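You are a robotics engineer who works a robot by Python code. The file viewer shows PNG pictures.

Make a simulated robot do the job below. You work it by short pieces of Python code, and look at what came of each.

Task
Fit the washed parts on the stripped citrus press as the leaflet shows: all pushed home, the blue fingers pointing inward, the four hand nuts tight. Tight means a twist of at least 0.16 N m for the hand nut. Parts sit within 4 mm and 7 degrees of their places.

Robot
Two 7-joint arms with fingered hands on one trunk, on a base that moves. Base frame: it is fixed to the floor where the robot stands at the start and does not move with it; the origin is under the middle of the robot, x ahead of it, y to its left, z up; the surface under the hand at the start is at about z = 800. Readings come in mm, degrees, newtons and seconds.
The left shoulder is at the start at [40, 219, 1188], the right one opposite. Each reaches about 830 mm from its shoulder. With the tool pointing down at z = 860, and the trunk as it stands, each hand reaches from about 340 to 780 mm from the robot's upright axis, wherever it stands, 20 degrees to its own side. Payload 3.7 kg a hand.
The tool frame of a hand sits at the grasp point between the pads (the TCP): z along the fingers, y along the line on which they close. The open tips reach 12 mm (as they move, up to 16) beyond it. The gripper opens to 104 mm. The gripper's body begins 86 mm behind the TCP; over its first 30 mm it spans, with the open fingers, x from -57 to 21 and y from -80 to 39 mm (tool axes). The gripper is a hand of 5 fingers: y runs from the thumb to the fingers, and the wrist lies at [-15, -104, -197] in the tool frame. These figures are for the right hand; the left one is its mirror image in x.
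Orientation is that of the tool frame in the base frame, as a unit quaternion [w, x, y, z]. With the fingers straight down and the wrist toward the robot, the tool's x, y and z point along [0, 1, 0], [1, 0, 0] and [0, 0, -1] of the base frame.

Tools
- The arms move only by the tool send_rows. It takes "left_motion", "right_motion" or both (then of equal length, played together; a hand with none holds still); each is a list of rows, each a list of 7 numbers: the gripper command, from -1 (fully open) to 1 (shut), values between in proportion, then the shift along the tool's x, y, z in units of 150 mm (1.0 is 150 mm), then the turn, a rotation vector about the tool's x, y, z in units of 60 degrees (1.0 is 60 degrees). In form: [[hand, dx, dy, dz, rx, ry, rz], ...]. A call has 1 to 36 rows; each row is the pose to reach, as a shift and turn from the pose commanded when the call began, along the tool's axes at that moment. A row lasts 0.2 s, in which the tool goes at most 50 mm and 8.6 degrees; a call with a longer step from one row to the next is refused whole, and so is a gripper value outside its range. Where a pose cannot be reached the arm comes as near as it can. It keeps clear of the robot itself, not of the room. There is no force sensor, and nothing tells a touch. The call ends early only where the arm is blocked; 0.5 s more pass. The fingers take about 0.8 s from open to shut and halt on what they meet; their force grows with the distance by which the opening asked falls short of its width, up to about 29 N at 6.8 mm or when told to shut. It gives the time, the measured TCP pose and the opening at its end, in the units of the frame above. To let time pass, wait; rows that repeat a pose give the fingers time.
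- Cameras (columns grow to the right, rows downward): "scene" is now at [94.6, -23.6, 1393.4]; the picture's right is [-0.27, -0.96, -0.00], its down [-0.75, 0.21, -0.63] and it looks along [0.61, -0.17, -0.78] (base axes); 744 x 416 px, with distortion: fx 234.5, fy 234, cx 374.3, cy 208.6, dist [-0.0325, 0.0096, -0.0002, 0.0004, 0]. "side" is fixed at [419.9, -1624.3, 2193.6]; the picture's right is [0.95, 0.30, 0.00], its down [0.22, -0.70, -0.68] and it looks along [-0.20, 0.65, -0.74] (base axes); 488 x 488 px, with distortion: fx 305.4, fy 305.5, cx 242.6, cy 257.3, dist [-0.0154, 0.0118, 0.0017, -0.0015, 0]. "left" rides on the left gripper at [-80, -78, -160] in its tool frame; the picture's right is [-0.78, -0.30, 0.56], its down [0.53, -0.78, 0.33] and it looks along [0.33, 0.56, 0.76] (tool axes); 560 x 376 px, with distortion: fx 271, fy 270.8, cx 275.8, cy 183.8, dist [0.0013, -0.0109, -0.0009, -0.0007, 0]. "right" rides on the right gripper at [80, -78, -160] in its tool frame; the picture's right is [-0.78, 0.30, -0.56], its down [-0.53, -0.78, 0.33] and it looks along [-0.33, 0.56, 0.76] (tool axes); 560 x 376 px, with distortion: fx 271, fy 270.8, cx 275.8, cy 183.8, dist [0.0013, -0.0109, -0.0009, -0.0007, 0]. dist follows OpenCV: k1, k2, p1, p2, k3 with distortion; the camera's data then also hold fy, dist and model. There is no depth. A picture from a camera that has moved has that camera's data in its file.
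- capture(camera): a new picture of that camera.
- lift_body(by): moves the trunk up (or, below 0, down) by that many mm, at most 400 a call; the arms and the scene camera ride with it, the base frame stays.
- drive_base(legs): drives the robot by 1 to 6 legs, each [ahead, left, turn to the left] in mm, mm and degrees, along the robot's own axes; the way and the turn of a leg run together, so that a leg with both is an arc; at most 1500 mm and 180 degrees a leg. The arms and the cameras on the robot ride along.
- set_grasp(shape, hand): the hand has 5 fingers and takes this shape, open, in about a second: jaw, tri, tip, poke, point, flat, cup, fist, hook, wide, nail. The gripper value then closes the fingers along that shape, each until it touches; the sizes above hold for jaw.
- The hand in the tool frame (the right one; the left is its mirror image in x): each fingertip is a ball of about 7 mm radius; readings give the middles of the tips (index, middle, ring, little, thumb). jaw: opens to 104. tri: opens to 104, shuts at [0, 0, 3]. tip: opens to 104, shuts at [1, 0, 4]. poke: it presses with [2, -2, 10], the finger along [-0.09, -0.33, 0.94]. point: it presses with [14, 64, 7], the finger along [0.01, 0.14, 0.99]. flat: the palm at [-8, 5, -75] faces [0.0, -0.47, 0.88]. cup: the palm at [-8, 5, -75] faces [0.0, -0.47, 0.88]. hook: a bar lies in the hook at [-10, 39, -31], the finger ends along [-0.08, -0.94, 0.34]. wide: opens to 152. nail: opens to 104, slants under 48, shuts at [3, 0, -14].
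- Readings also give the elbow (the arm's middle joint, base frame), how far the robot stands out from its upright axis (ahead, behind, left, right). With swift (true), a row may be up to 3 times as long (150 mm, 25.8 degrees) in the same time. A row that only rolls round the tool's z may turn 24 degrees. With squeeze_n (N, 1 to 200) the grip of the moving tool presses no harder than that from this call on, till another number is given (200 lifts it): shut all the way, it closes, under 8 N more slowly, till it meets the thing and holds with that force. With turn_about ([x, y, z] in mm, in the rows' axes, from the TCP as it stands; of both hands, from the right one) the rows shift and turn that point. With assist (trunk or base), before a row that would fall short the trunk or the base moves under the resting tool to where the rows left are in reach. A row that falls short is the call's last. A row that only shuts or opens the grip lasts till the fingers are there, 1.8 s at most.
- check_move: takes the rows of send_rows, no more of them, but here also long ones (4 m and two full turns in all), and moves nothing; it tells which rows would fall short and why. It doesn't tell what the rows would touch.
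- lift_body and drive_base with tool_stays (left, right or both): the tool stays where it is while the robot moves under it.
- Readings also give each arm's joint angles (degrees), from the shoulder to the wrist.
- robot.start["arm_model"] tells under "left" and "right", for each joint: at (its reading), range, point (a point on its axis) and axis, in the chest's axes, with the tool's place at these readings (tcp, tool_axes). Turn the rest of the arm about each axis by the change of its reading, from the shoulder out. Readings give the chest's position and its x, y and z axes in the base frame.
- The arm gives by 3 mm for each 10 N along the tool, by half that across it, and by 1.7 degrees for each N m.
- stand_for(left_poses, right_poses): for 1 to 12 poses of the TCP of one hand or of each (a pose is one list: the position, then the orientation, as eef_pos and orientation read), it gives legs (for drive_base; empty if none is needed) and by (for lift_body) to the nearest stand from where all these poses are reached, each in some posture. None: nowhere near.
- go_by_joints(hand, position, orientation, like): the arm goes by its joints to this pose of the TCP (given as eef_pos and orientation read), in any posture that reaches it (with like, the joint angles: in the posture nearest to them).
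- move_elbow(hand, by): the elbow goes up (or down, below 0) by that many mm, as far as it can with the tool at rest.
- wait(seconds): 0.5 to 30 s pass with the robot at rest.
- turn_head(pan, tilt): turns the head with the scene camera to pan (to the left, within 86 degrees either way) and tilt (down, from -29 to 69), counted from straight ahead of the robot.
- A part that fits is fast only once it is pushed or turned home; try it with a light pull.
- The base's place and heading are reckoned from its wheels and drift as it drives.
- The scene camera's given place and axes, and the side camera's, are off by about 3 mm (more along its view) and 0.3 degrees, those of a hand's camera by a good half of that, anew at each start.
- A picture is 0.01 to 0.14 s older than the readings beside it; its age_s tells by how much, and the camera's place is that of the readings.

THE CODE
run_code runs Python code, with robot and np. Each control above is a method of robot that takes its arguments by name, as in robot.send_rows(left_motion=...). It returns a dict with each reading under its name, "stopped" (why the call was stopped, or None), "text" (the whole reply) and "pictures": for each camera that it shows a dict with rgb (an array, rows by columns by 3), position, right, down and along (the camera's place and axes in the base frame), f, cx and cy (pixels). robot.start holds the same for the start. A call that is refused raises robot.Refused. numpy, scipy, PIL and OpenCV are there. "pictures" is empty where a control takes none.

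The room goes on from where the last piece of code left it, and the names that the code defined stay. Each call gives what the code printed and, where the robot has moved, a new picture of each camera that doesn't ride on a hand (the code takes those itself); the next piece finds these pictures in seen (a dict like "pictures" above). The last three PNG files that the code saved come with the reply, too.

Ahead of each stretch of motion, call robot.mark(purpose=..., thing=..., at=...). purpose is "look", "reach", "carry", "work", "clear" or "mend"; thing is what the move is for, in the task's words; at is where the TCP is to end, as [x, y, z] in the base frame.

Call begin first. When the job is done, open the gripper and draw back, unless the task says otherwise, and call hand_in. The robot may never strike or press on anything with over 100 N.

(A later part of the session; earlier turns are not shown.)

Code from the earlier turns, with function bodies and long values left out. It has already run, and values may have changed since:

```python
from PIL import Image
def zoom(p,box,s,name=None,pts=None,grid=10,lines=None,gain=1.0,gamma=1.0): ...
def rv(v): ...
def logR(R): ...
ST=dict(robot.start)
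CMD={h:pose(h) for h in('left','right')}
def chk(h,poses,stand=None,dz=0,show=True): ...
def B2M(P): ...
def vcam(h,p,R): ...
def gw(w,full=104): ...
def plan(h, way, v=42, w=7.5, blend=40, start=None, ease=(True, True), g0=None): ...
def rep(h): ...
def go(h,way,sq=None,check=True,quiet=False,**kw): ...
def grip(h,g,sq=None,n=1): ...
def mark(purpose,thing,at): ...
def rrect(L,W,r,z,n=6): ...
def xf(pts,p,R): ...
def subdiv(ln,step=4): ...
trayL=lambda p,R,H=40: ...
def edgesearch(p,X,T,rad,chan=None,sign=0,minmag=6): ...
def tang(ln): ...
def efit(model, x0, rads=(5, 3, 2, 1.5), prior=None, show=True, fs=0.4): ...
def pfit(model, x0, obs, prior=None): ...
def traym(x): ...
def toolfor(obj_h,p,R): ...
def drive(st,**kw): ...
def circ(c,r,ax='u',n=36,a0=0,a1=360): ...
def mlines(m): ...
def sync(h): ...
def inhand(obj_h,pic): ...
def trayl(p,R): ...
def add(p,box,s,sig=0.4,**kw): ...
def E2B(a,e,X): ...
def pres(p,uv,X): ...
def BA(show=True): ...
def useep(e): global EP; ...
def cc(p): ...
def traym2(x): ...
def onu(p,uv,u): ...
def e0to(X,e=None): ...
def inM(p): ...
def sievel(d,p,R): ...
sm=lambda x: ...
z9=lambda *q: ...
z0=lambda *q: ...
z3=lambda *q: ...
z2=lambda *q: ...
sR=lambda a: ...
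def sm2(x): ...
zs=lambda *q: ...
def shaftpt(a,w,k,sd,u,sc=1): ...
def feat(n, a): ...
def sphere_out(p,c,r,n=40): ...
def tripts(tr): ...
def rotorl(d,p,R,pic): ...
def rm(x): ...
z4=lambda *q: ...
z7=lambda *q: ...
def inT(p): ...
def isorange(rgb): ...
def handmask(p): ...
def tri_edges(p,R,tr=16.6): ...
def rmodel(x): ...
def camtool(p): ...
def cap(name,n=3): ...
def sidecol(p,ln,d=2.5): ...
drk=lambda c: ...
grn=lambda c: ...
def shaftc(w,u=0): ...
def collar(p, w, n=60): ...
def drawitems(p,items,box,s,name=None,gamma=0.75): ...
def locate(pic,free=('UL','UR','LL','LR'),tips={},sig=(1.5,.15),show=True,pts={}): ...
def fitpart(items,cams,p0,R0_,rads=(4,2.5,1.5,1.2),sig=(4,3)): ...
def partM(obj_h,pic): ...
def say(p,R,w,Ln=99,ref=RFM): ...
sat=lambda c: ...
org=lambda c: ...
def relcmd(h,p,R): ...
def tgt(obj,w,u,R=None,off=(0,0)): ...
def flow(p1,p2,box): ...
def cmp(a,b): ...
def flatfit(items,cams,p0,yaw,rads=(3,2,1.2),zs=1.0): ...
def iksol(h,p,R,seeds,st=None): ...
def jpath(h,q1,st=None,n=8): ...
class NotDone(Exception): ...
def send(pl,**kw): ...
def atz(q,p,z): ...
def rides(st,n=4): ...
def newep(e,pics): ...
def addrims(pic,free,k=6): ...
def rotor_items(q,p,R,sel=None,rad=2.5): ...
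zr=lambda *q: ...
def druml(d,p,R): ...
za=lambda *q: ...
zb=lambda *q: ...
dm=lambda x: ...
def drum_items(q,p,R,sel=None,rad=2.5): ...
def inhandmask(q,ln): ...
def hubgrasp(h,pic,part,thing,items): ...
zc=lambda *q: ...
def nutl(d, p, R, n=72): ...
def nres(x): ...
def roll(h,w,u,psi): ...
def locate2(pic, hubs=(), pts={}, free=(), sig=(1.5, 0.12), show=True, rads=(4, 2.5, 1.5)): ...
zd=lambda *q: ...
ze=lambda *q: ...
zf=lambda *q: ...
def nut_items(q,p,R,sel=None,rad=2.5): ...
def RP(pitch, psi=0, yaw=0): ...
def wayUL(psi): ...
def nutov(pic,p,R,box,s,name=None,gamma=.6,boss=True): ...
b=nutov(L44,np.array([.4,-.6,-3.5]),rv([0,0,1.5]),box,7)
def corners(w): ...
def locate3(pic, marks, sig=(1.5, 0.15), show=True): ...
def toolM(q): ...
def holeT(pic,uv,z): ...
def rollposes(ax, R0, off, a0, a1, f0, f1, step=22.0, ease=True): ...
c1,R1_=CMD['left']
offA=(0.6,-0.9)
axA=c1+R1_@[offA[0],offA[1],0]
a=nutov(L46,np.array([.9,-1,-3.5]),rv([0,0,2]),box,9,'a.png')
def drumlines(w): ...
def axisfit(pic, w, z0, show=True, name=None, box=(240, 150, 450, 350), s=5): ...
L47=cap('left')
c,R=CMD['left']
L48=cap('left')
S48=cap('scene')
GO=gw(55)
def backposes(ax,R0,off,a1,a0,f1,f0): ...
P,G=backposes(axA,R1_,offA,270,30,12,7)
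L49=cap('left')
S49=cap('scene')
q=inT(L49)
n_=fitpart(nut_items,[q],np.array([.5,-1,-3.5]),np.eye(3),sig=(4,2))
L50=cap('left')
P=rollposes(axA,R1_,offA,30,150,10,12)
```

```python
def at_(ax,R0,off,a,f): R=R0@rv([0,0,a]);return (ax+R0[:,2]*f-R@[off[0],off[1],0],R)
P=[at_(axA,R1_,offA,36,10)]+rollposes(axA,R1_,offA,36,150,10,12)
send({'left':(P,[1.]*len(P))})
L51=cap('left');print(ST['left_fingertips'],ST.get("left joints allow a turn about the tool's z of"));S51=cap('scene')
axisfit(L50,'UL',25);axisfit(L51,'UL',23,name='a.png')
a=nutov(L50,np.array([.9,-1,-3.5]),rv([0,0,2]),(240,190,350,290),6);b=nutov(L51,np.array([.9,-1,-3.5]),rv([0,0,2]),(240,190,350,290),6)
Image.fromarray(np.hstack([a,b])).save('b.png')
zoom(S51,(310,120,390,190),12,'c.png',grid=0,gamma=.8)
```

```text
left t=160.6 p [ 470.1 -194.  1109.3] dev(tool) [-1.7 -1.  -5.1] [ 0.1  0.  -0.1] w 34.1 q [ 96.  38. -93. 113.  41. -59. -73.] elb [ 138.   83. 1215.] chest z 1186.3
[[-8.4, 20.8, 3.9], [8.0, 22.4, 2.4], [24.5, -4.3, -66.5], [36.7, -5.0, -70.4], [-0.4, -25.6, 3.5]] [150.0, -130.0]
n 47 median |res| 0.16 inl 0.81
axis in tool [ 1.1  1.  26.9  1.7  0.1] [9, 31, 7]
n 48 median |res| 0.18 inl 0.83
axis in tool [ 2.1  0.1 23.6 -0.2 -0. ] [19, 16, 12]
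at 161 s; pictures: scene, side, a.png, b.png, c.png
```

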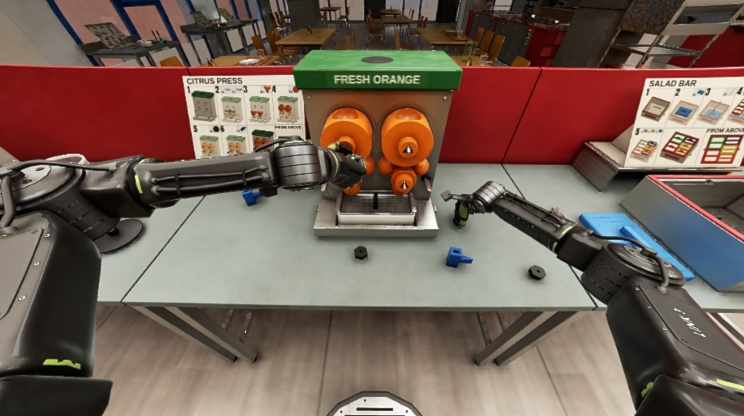

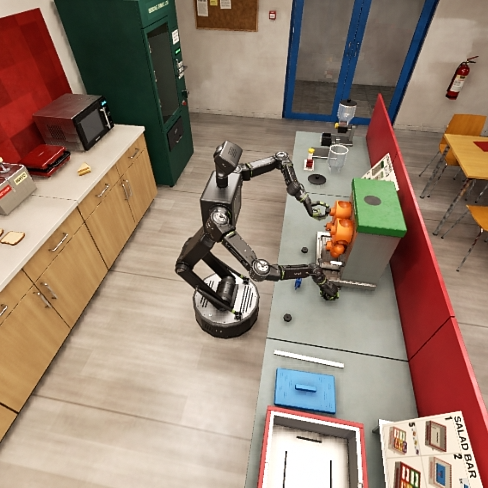

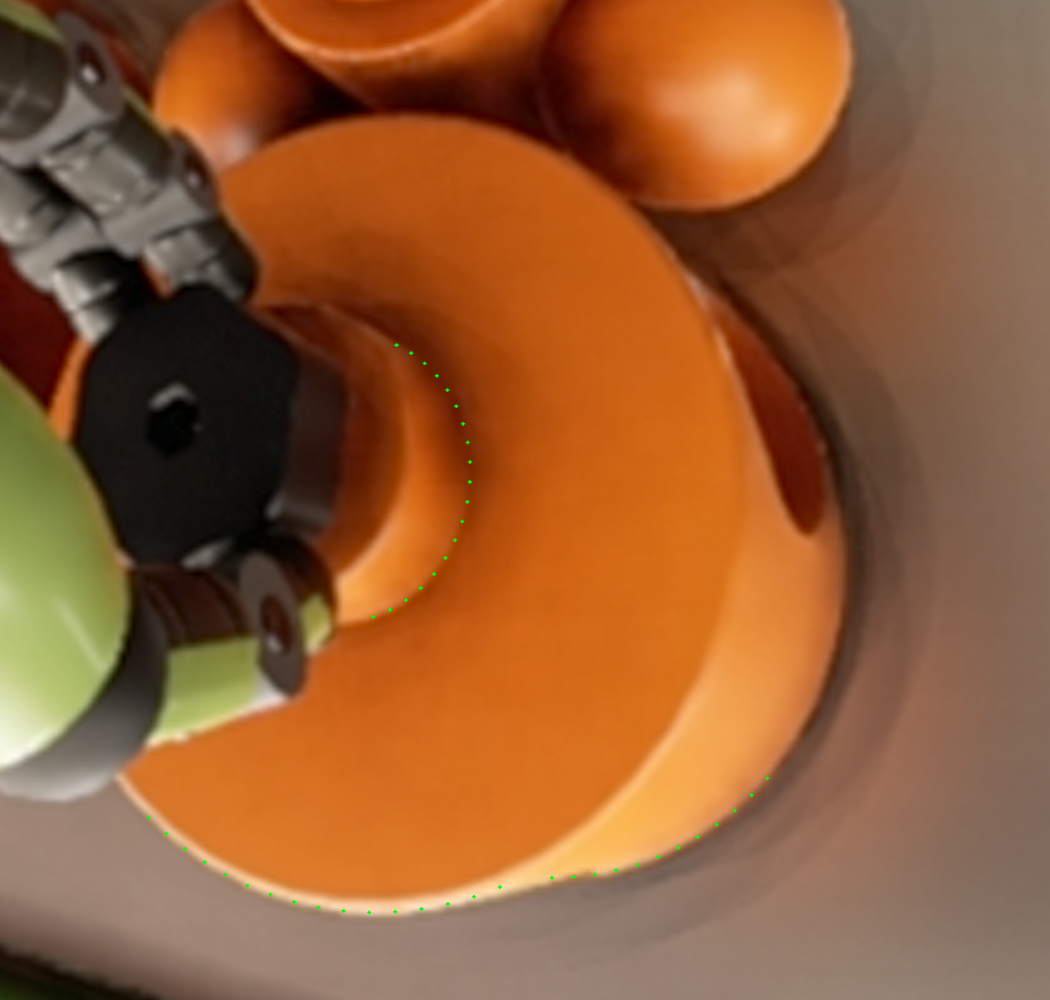

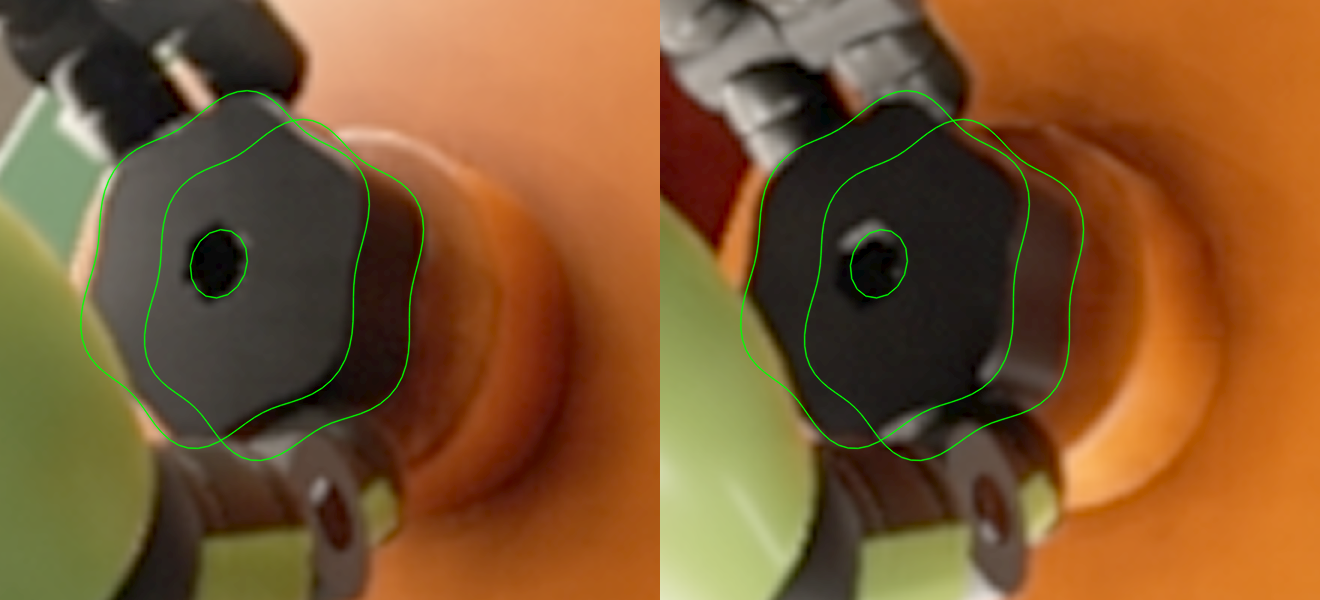

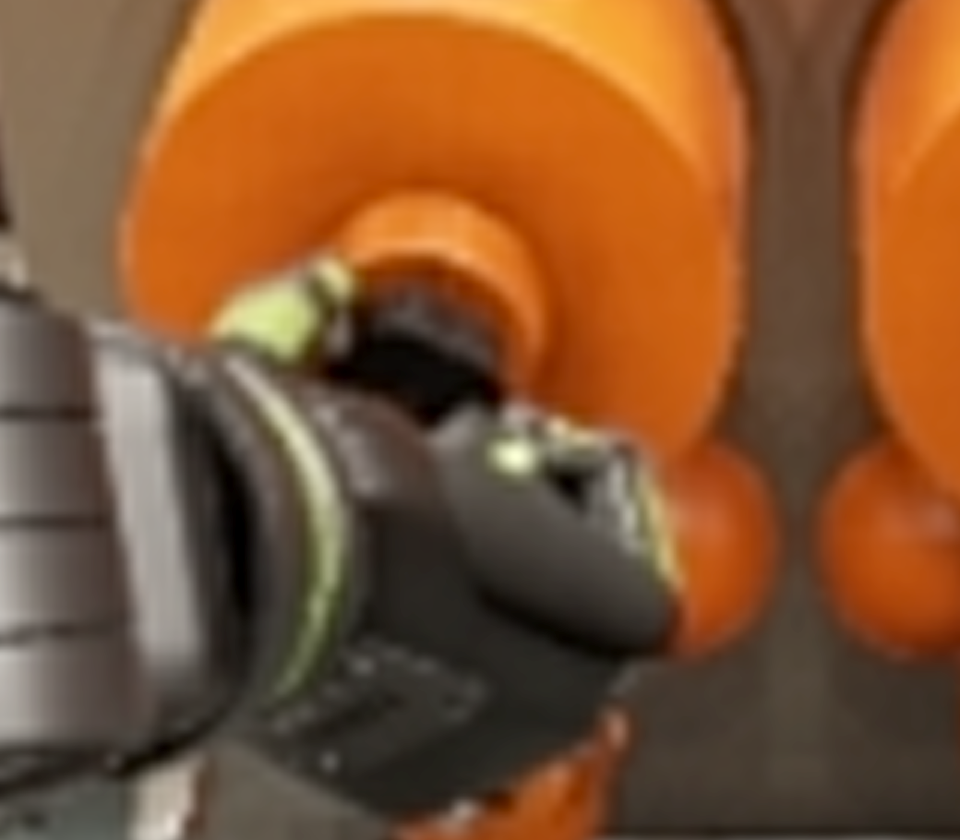

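```python
P=rollposes(axA,R1_,offA,150,270,12,12.5)
send({'left':(P,[1.]*len(P))})
L52=cap('left');print(ST['left_fingertips'],ST.get("left joints allow a turn about the tool's z of"));S52=cap('scene')
axisfit(L52,'UL',23,name='a.png')
a=nutov(L48,np.array([.9,-1,-3.5]),rv([0,0,2]),(240,190,350,290),6);b=nutov(L52,np.array([.9,-1,-3.5]),rv([0,0,2]),(240,190,350,290),6)
Image.fromarray(np.hstack([a,b])).save('b.png')
print(flow(L48,L52,(330,170,420,330)),flow(L48,L52,(262,220,290,246)))
Image.fromarray(np.hstack([zoom(S48,(320,130,370,180),12,grid=0,gamma=.8),zoom(S52,(320,130,370,180),12,grid=0,gamma=.8)])).save('c.png')
```

```text
left t=162.4 p [ 470.1 -196.3 1114.2] dev(tool) [-3.2 -1.1 -5.8] [ 0.3 -0.5 -0.4] w 33.7 q [ 110.   -2. -132.   95.   41. -110. -135.] elb [ 202. -109. 1288.] chest z 1188.2
[[-10.5, 20.7, 4.1], [8.0, 22.4, 2.4], [24.5, -4.3, -66.5], [36.7, -5.0, -70.4], [-0.7, -24.5, 2.0]] [30.0, -250.0]
n 54 median |res| 0.12 inl 0.98
axis in tool [ 3.4  0.5 22.6 -0.2  0.4] [19, 20, 10]
[-2.1 -1.4] [-1.8 -1.6]
at 162 s; pictures: scene, side, a.png, b.png, c.png
```

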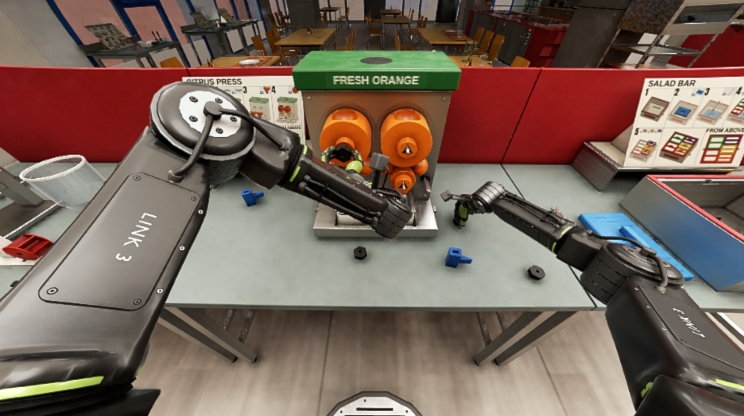

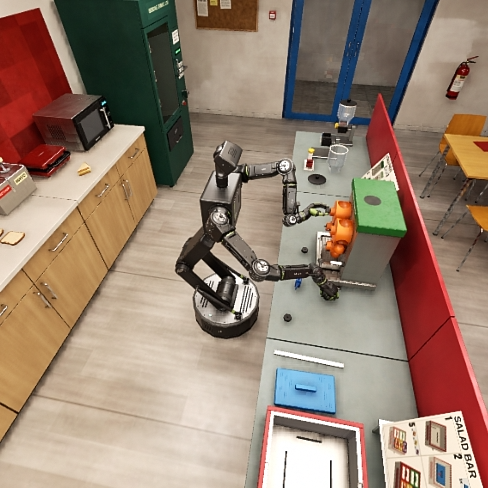

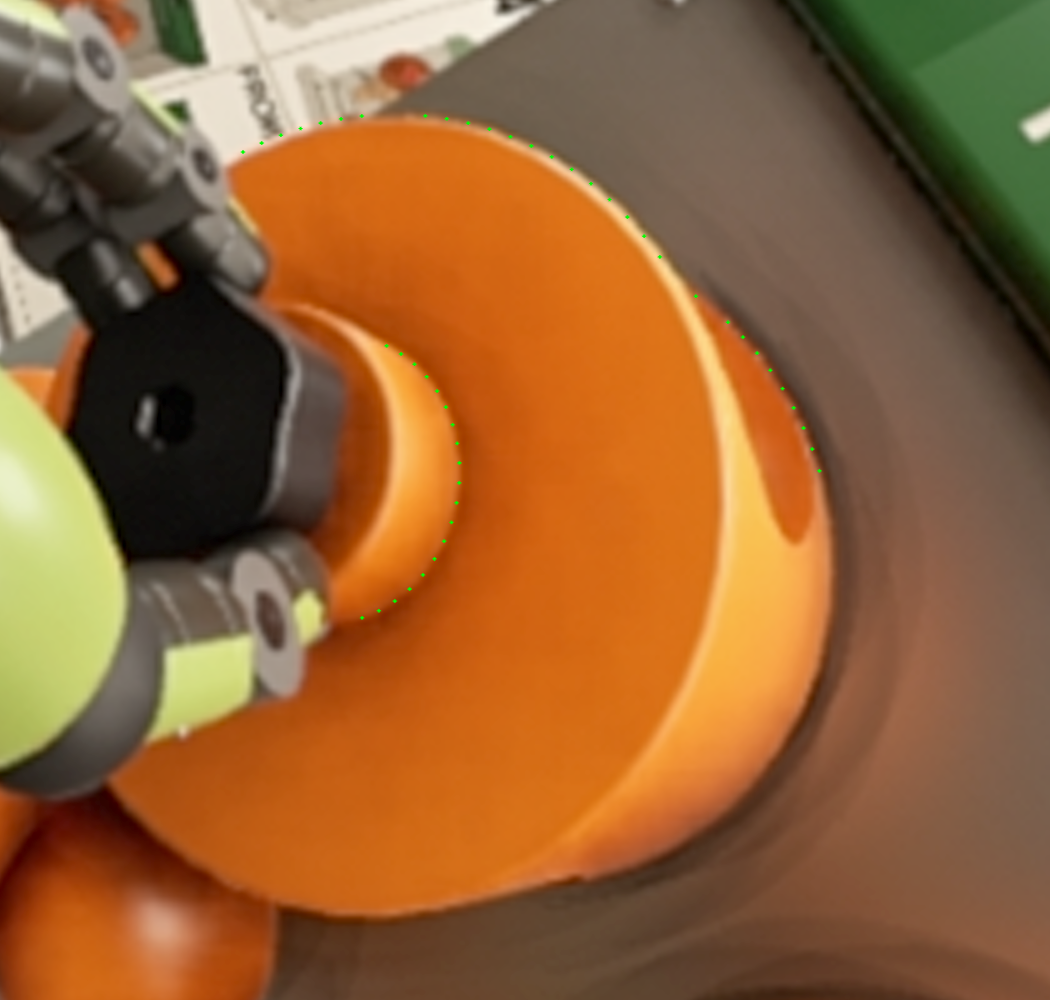

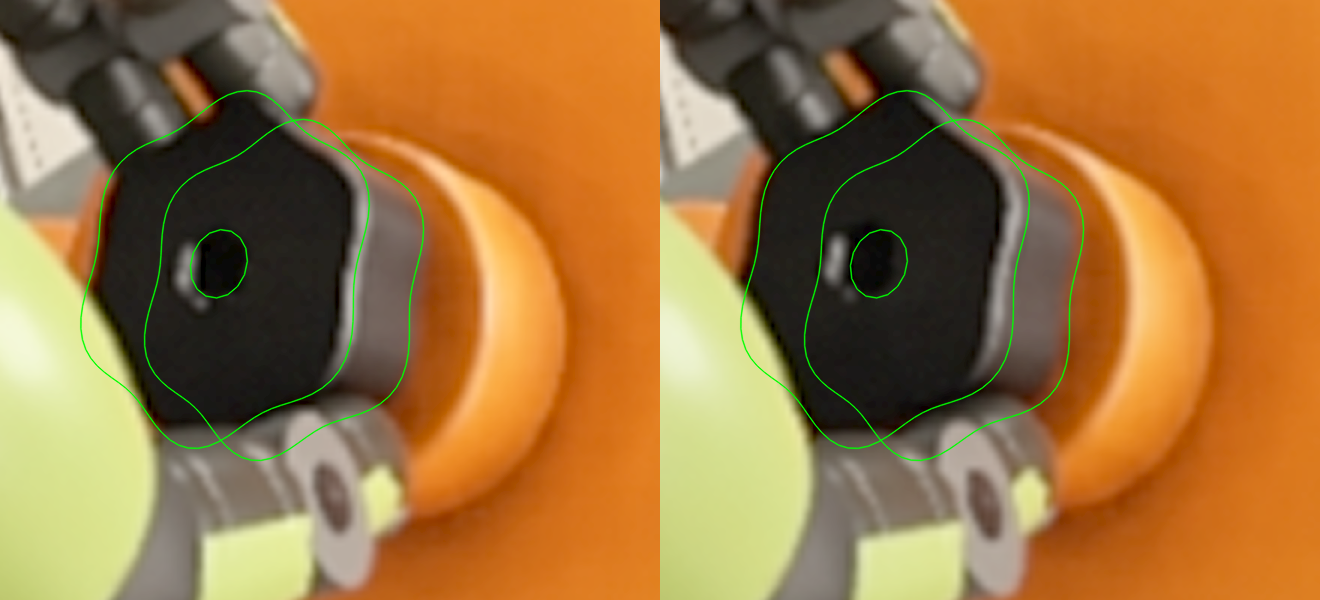

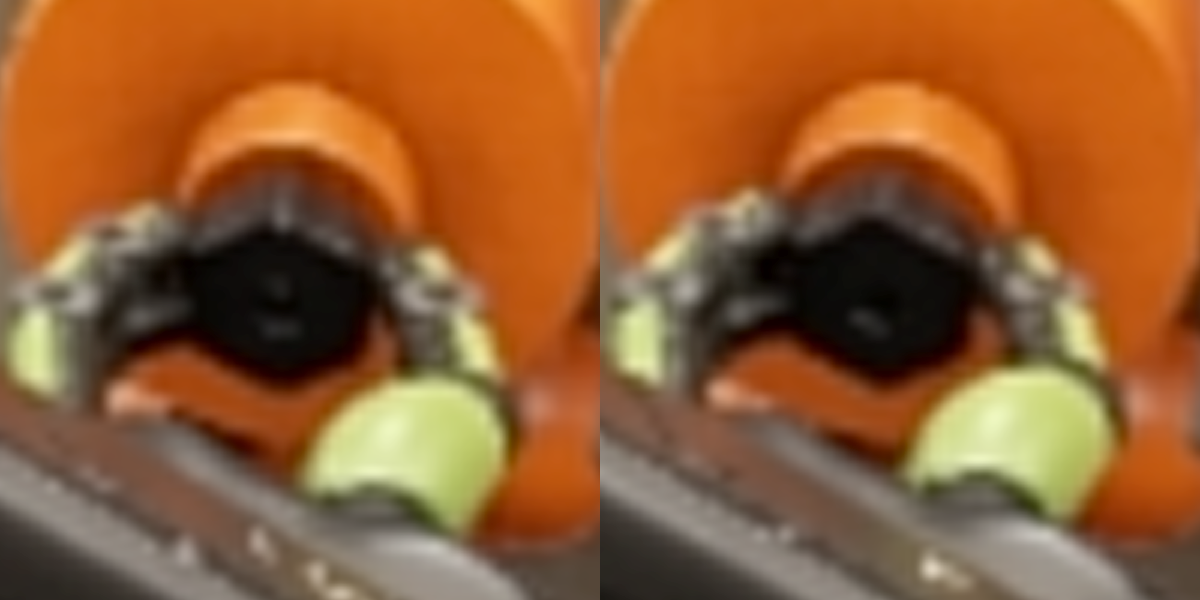

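```python
P=[at_(axA,R1_,offA,a,f) for a,f in((276,11.5),(284,11),(290,11))]
send({'left':(P,[1.]*len(P))})
L53=cap('left');print(ST['left_fingertips'],ST.get("left joints allow a turn about the tool's z of"));S53=cap('scene')
axisfit(L53,'UL',23,name='a.png')
a=nutov(L52,np.array([.9,-1,-5.5]),rv([0,0,2]),(240,190,350,290),6);b=nutov(L53,np.array([.9,-1,-5.5]),rv([0,0,2]),(240,190,350,290),6)
Image.fromarray(np.hstack([a,b])).save('b.png')
Image.fromarray(np.hstack([zoom(S52,(320,130,370,180),12,grid=0,gamma=.8),zoom(S53,(320,130,370,180),12,grid=0,gamma=.8)])).save('c.png')
```

```text
left t=163.5 p [ 470.5 -197.2 1113.8] dev(tool) [-3.  -0.8 -4. ] [-0.2 -0.5 -0.2] w 33.3 q [ 109.   -4. -138.   94.   34. -116. -148.] elb [ 205. -122. 1274.] chest z 1186.8
[[-8.5, 21.9, 3.4], [9.7, 23.7, 3.2], [24.5, -4.3, -66.5], [36.7, -5.0, -70.4], [-0.2, -24.2, 2.8]] [10.0, -270.0]
n 52 median |res| 0.12 inl 0.96
axis in tool [ 3.4  0.7 23.6  0.1  0.3] [19, 19, 9]
at 163 s; pictures: scene, side, a.png, b.png, c.png
```

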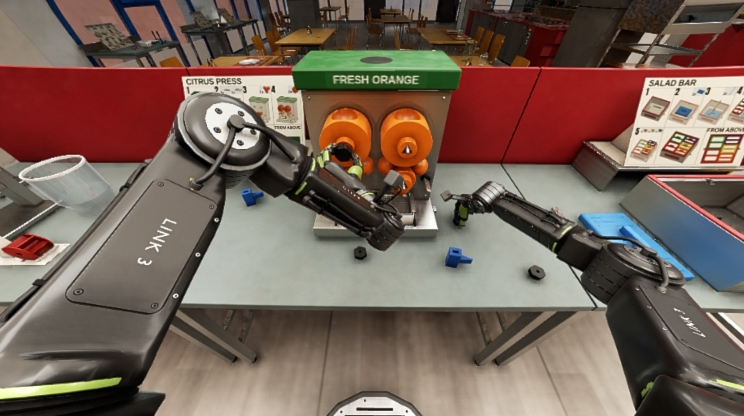

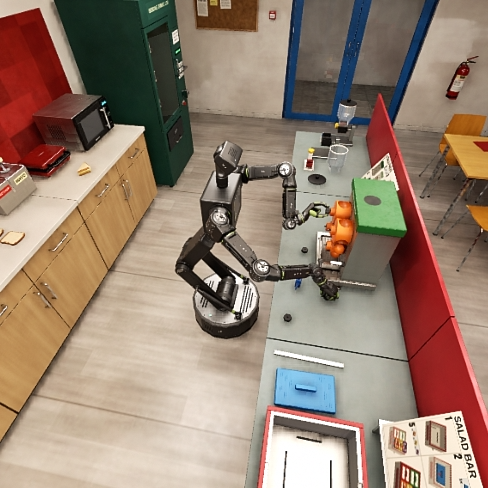

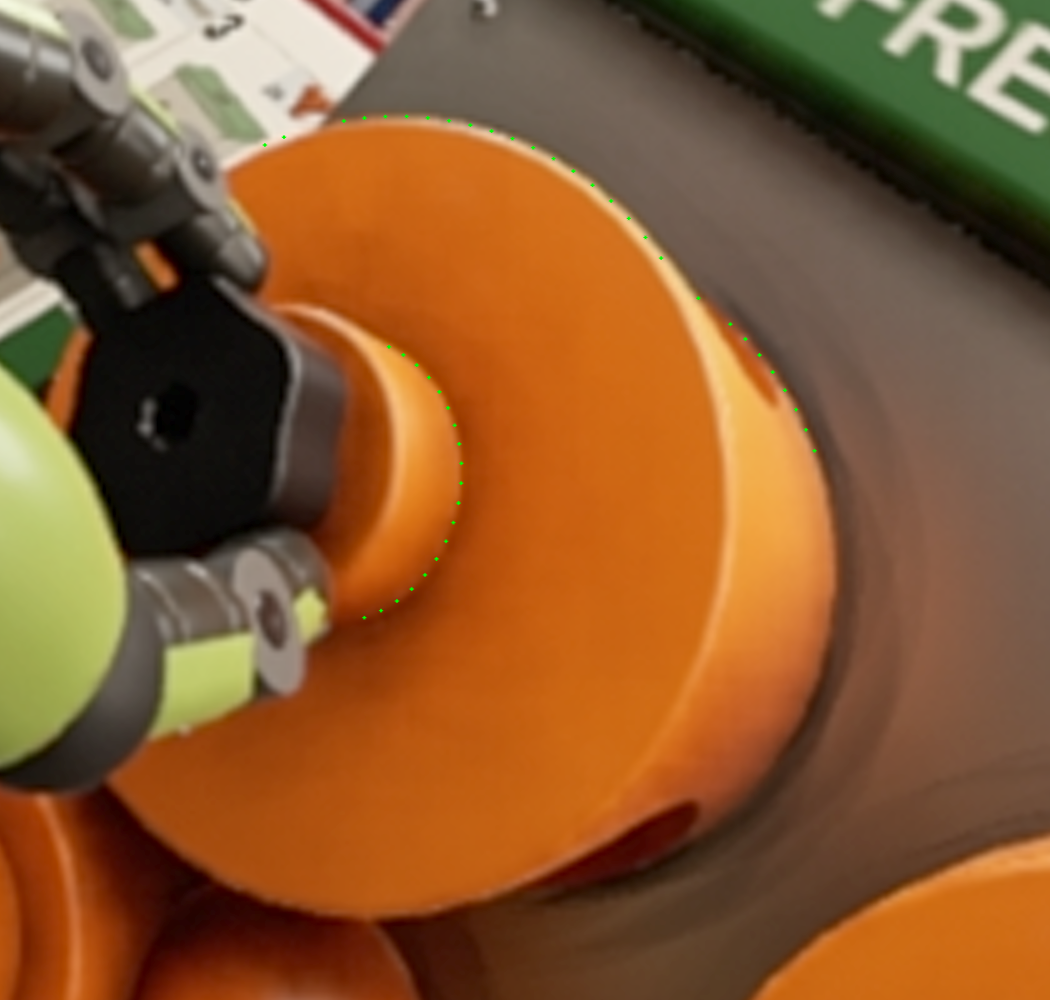

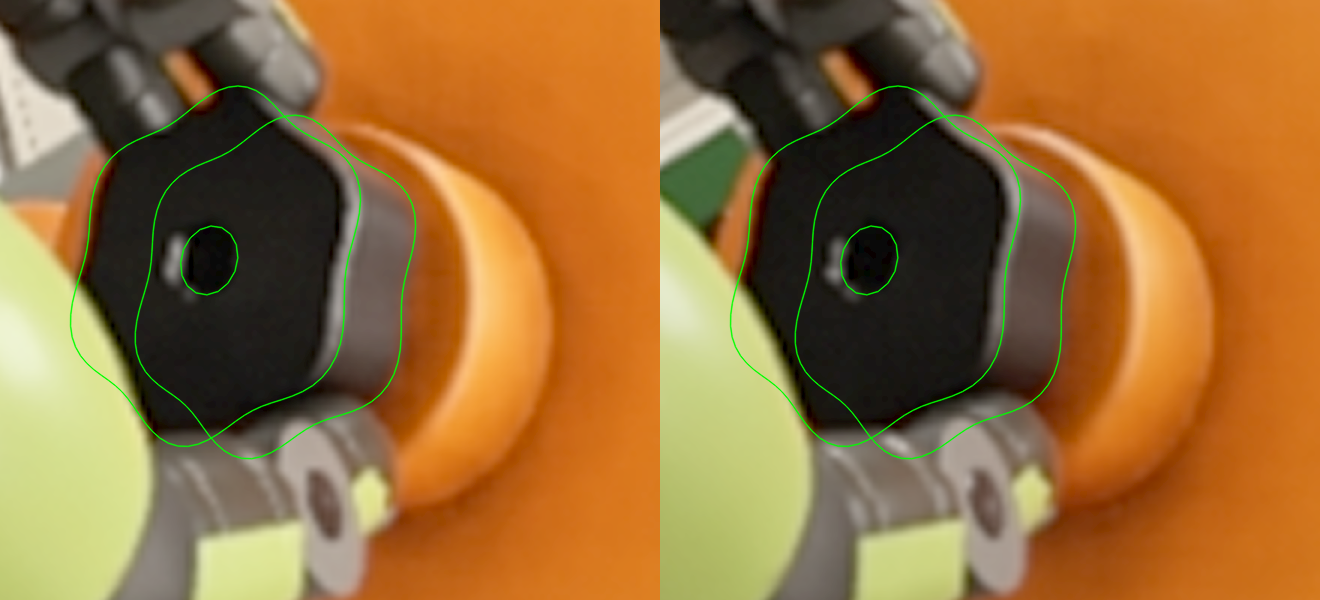

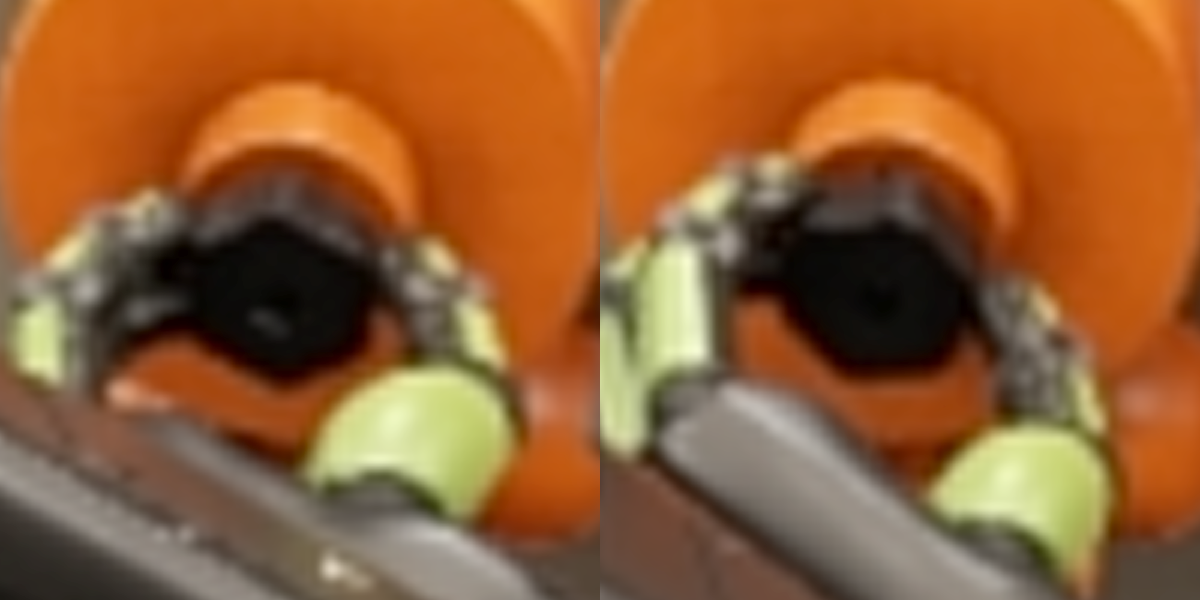

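```python
P=[at_(axA,R1_,offA,290,f) for f in(8,5)]
send({'left':(P,[1.]*len(P))})
L54=cap('left')
axisfit(L54,'UL',23);print(flow(L53,L54,(330,170,420,330)),flow(L53,L54,(262,220,290,246)))
```

```text
left t=164.1 p [ 470.5 -198.4 1114.2] dev(tool) [-3.8 -1.8  1.8] [-0.2 -0.5 -0.2] w 32.2 q [ 109.   -5. -139.   95.   35. -116. -147.] elb [ 207. -124. 1280.] chest z 1187.6
n 52 median |res| 0.13 inl 0.96
axis in tool [ 3.4  0.9 25.   0.1  0.3] [19, 19, 9]
[0.3 0. ] [1.1 0.2]
at 164 s; pictures: scene, side
```

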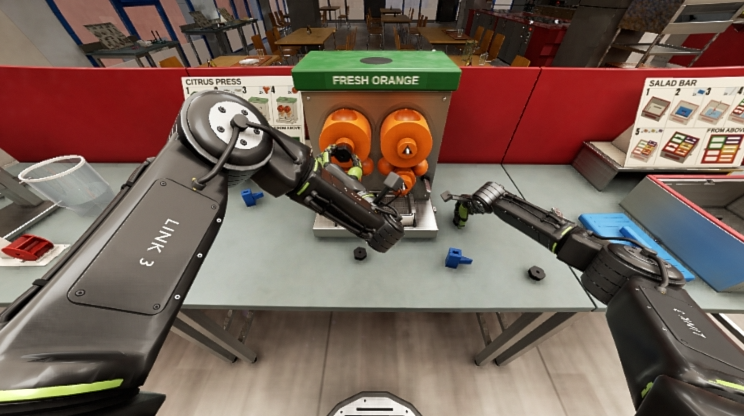

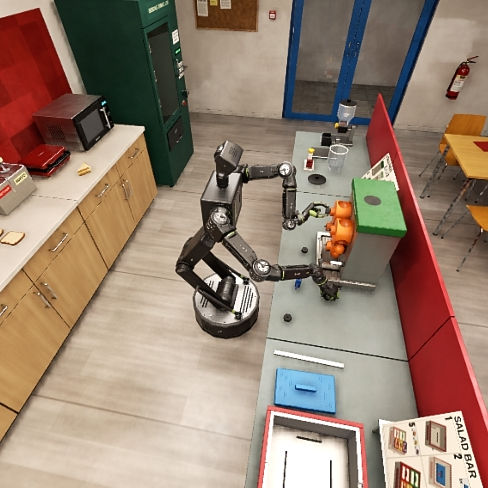

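```python
print(chk('left',rollposes(axA,R1_,offA,290,-10,7.5,7.5)))
P,G=backposes(axA,R1_,offA,290,-10,5,7.5)
try:
    send({'left':(P,G)});aNow=-10
except NotDone:
    P,G=backposes(axA,R1_,offA,290,50,5,7.5);send({'left':(P,G)});aNow=50
L55=cap('left');print(ST.get("left joints allow a turn about the tool's z of"))
def nutfit(pic,name=None,z0=-3.5,yaws=(0,)):
    q=inT(pic);best=None
    for y in yaws:
        n_=fitpart(nut_items,[q],np.array([.5,-1,z0]),rv([0,0,y]),sig=(3,np.array([1,1,8.]))[0:1]+(2,));o=efit.last
        sc=(np.abs(o.fun)<.6).sum()
        if best is None or sc>best[0]: best=(sc,n_,fitpart.items)
    n_=best[1];print('nut in tool',n_[0].round(1),np.degrees(logR(n_[1])).round(1),best[0])
    if name: drawitems(q,best[2],(220,170,360,300),8,name)
    return n_
nutfit(L55,'b.png')
```

```text
every row is in reach
every row is in reach
left t=168.7 p [ 467.9 -197.1 1110.8] dev(tool) [-0.2 -0.6 -3.1] [-0.4 -0.1 -0.1] w 55.0 q [ 27.  11. -41. 100. -93. -48. 105.] elb [ 50. -53. 913.] chest z 1186.9
[310.0, -50.0]
n 51 median |res| 0.30 inl 0.78
nut in tool [2.5 2.2 0.7] [ 0.6  6.9 -2. ] 39
at 169 s; pictures: scene, side, b.png
```

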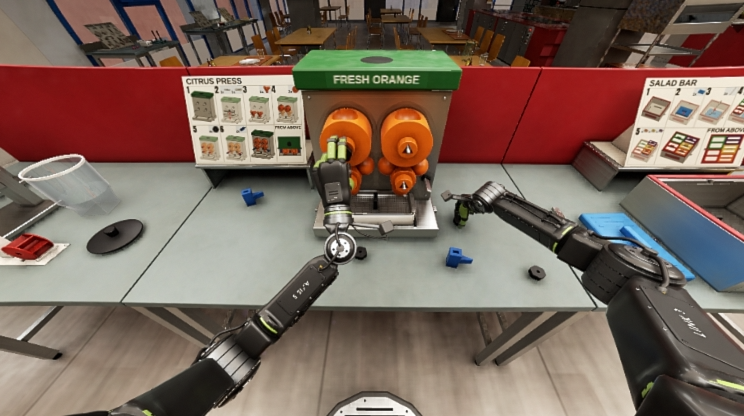

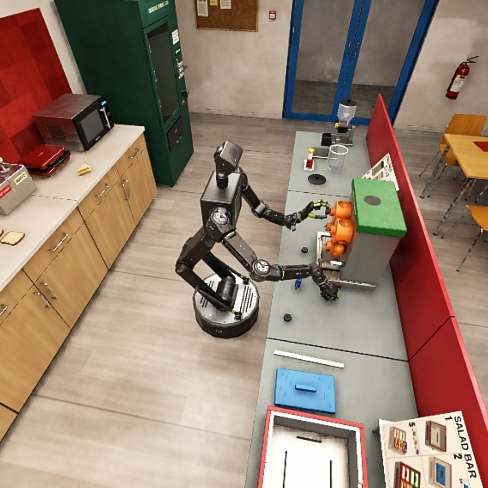

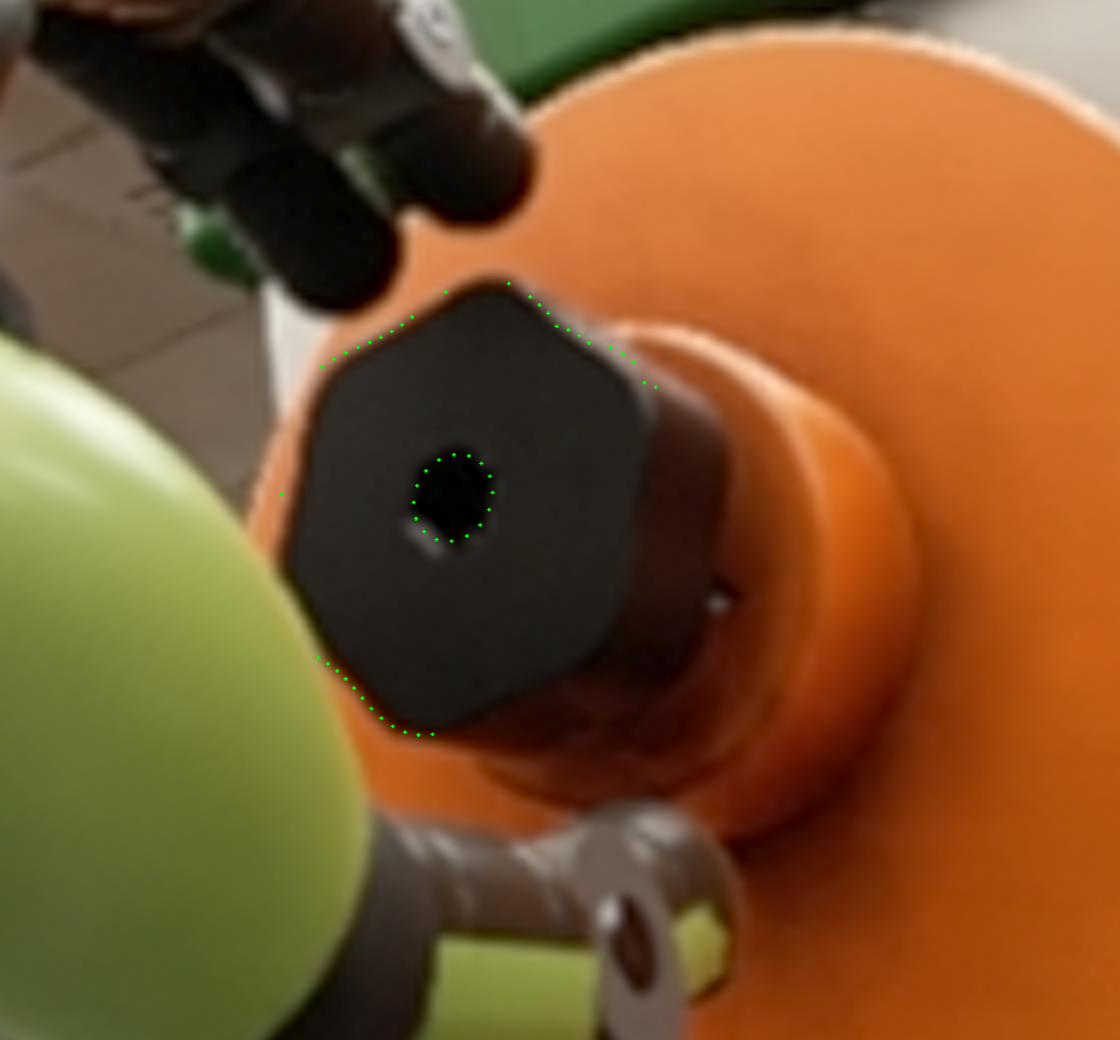

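```python
def turn(h,ax,R0,off,a0,a1,f0,f1,close=False,sq=None,step=22.):
    P=rollposes(ax,R0,off,a0,a1,f0,f1,step=step);G=[1.]*len(P)
    if close: P=[CMD[h]]+P;G=[1.]+G
    send({h:(P,G)},**({'squeeze_n':sq} if sq else {}))
    print('  tips',[ST[h+'_fingertips'][i] for i in(0,1,4)],ST.get(h+" joints allow a turn about the tool's z of"))
def look2(pa,pb,name='b.png',z=-3.5):
    box=(235,190,345,290) if pa['name']=='left' else (205,190,315,290)
    o=np.array([.9,-1,z]) if pa['name']=='left' else np.array([-.2,-.4,z+2])
    Image.fromarray(np.hstack([nutov(p,o,rv([0,0,0]),box,6) for p in(pa,pb)])).save(name)
turn('left',axA,R1_,offA,-10,130,7.5,8.5,close=True,sq=16)
L56=cap('left');look2(L55,L56);axisfit(L56,'UL',23)
```

```text
left t=171.7 p [ 468.1 -194.9 1110.9] dev(tool) [ 0.1 -2.3 -3.7] [0.4 0.2 0.2] w 32.3 q [  98.   43. -100.  115.   29.  -43.  -49.] elb [ 121.  110. 1222.] chest z 1190.3
  tips [[-8.5, 22.6, 4.1], [8.5, 22.7, 4.3], [-0.1, -25.9, 2.9]] [170.0, -110.0]
n 52 median |res| 0.16 inl 0.90
axis in tool [ 0.7  0.  25.  -0.2  0.5] [17, 19, 13]
at 172 s; pictures: scene, side, b.png
```

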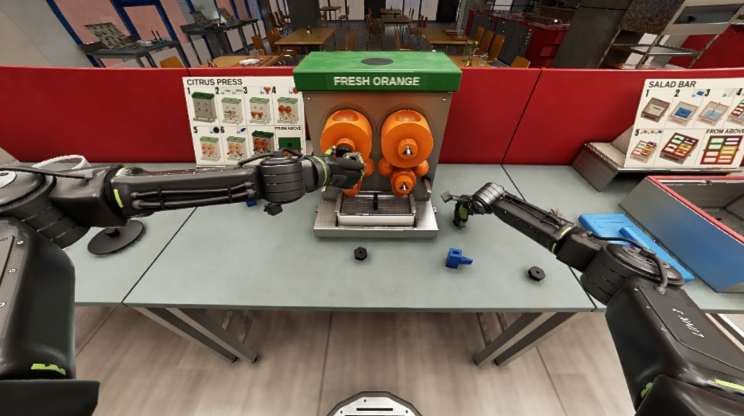

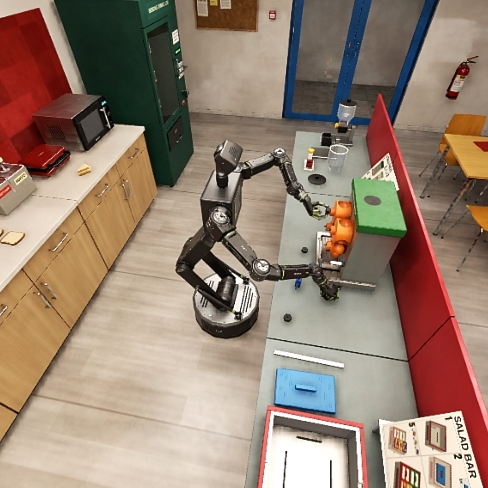

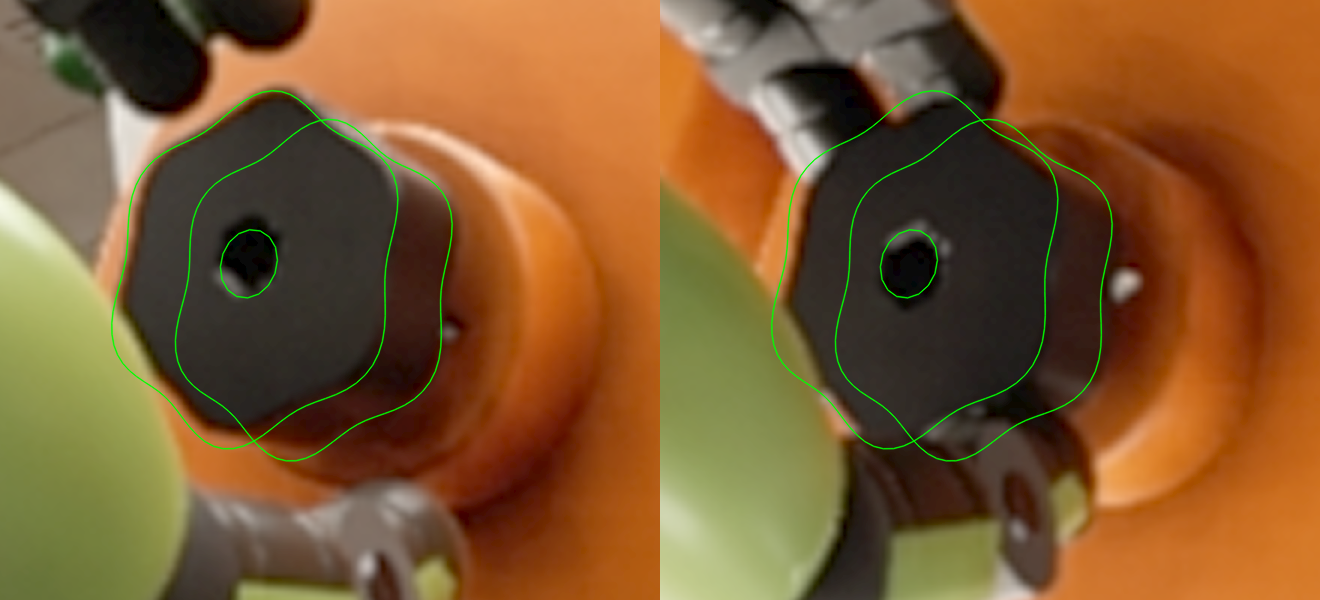

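```python
turn('left',axA,R1_,offA,130,270,8.5,9)
L57=cap('left');look2(L56,L57);axisfit(L57,'UL',23);S57=cap('scene')
Image.fromarray(np.hstack([zoom(S48,(320,130,370,180),12,grid=0,gamma=.8),zoom(S57,(320,130,370,180),12,grid=0,gamma=.8)])).save('c.png')
```

```text
left t=173.7 p [ 469.8 -195.3 1113. ] dev(tool) [-2.  -0.1 -2.5] [-0.1 -0.3 -0.2] w 31.8 q [ 111.   -2. -132.   96.   42. -110. -134.] elb [ 203. -115. 1288.] chest z 1188.3
  tips [[-8.5, 22.6, 4.1], [7.3, 21.5, 3.9], [-1.8, -25.7, 2.8]] [30.0, -250.0]
n 54 median |res| 0.09 inl 0.98
axis in tool [ 2.1 -0.6 24.1  0.  -0. ] [19, 21, 10]
at 174 s; pictures: scene, side, b.png, c.png
```

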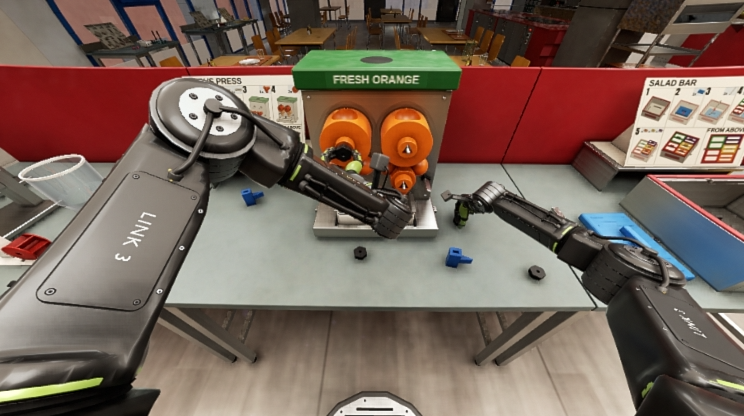

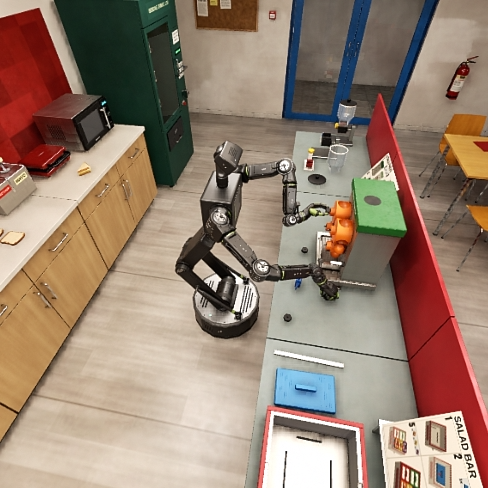

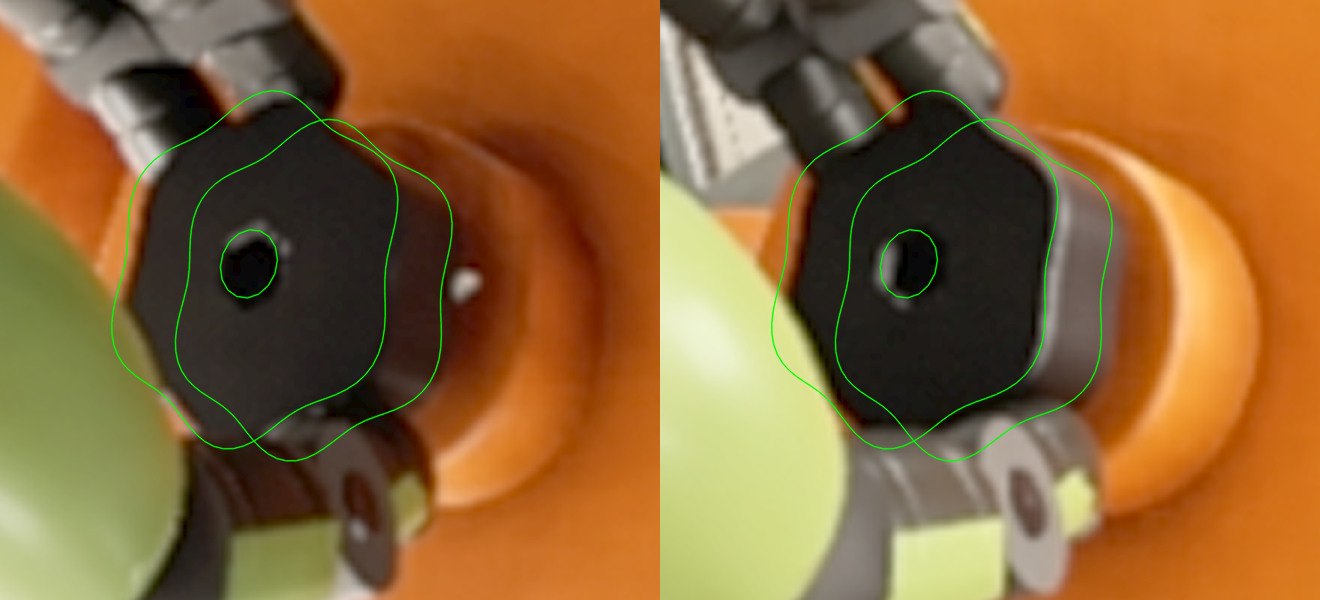

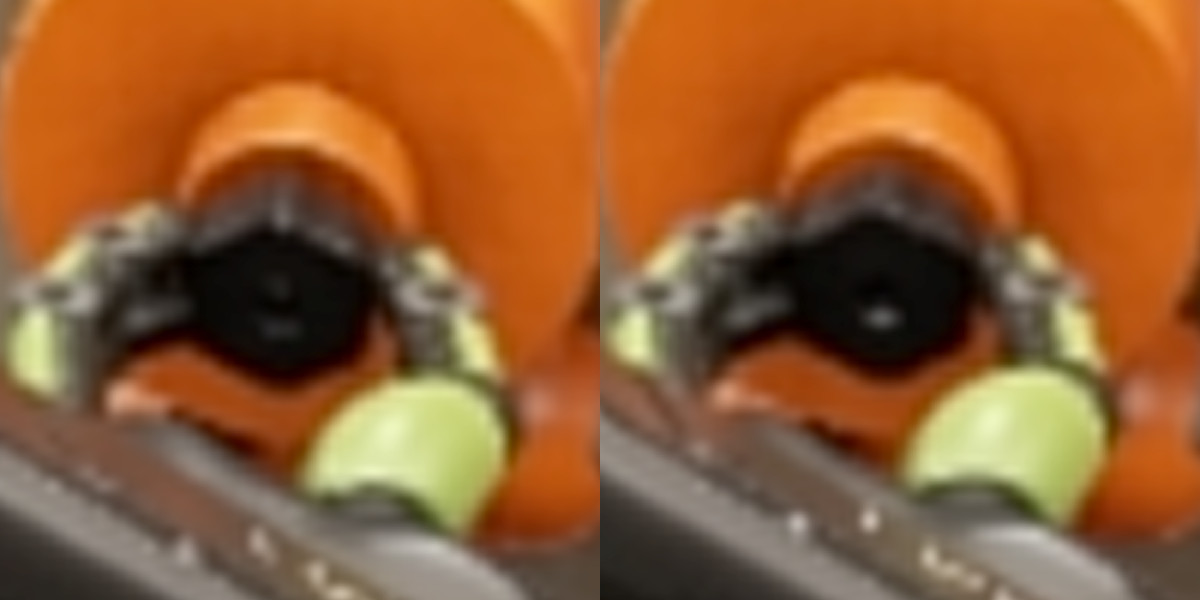

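```python
def back(h,ax,R0,off,a1,a0,f1,f0):
    P,G=backposes(ax,R0,off,a1,a0,f1,f0);send({h:(P,G)},quiet=True)
back('left',axA,R1_,offA,270,-30,9,9.5)
L58=cap('left',1)
turn('left',axA,R1_,offA,-30,110,9.5,10.3,close=True,sq=16)
L59=cap('left');look2(L58,L59);axisfit(L59,'UL',23)
```

```text
left t=181.4 p [ 471.8 -194.5 1111.7] dev(tool) [ 1.4 -2.6 -1.7] [ 0.2  0.3 41.5] w 32.1 q [ 82.  36. -76. 113.  38. -68. -85.] elb [ 144.   78. 1157.] chest z 1188.2
  tips [[-9.4, 21.3, 4.0], [9.3, 22.3, 3.8], [-0.4, -25.8, 2.5]] [150.0, -140.0]
n 47 median |res| 0.13 inl 0.89
axis in tool [ 1.3  0.  22.1 -0.1 -0. ] [18, 17, 12]
at 181 s; pictures: scene, side, b.png
```

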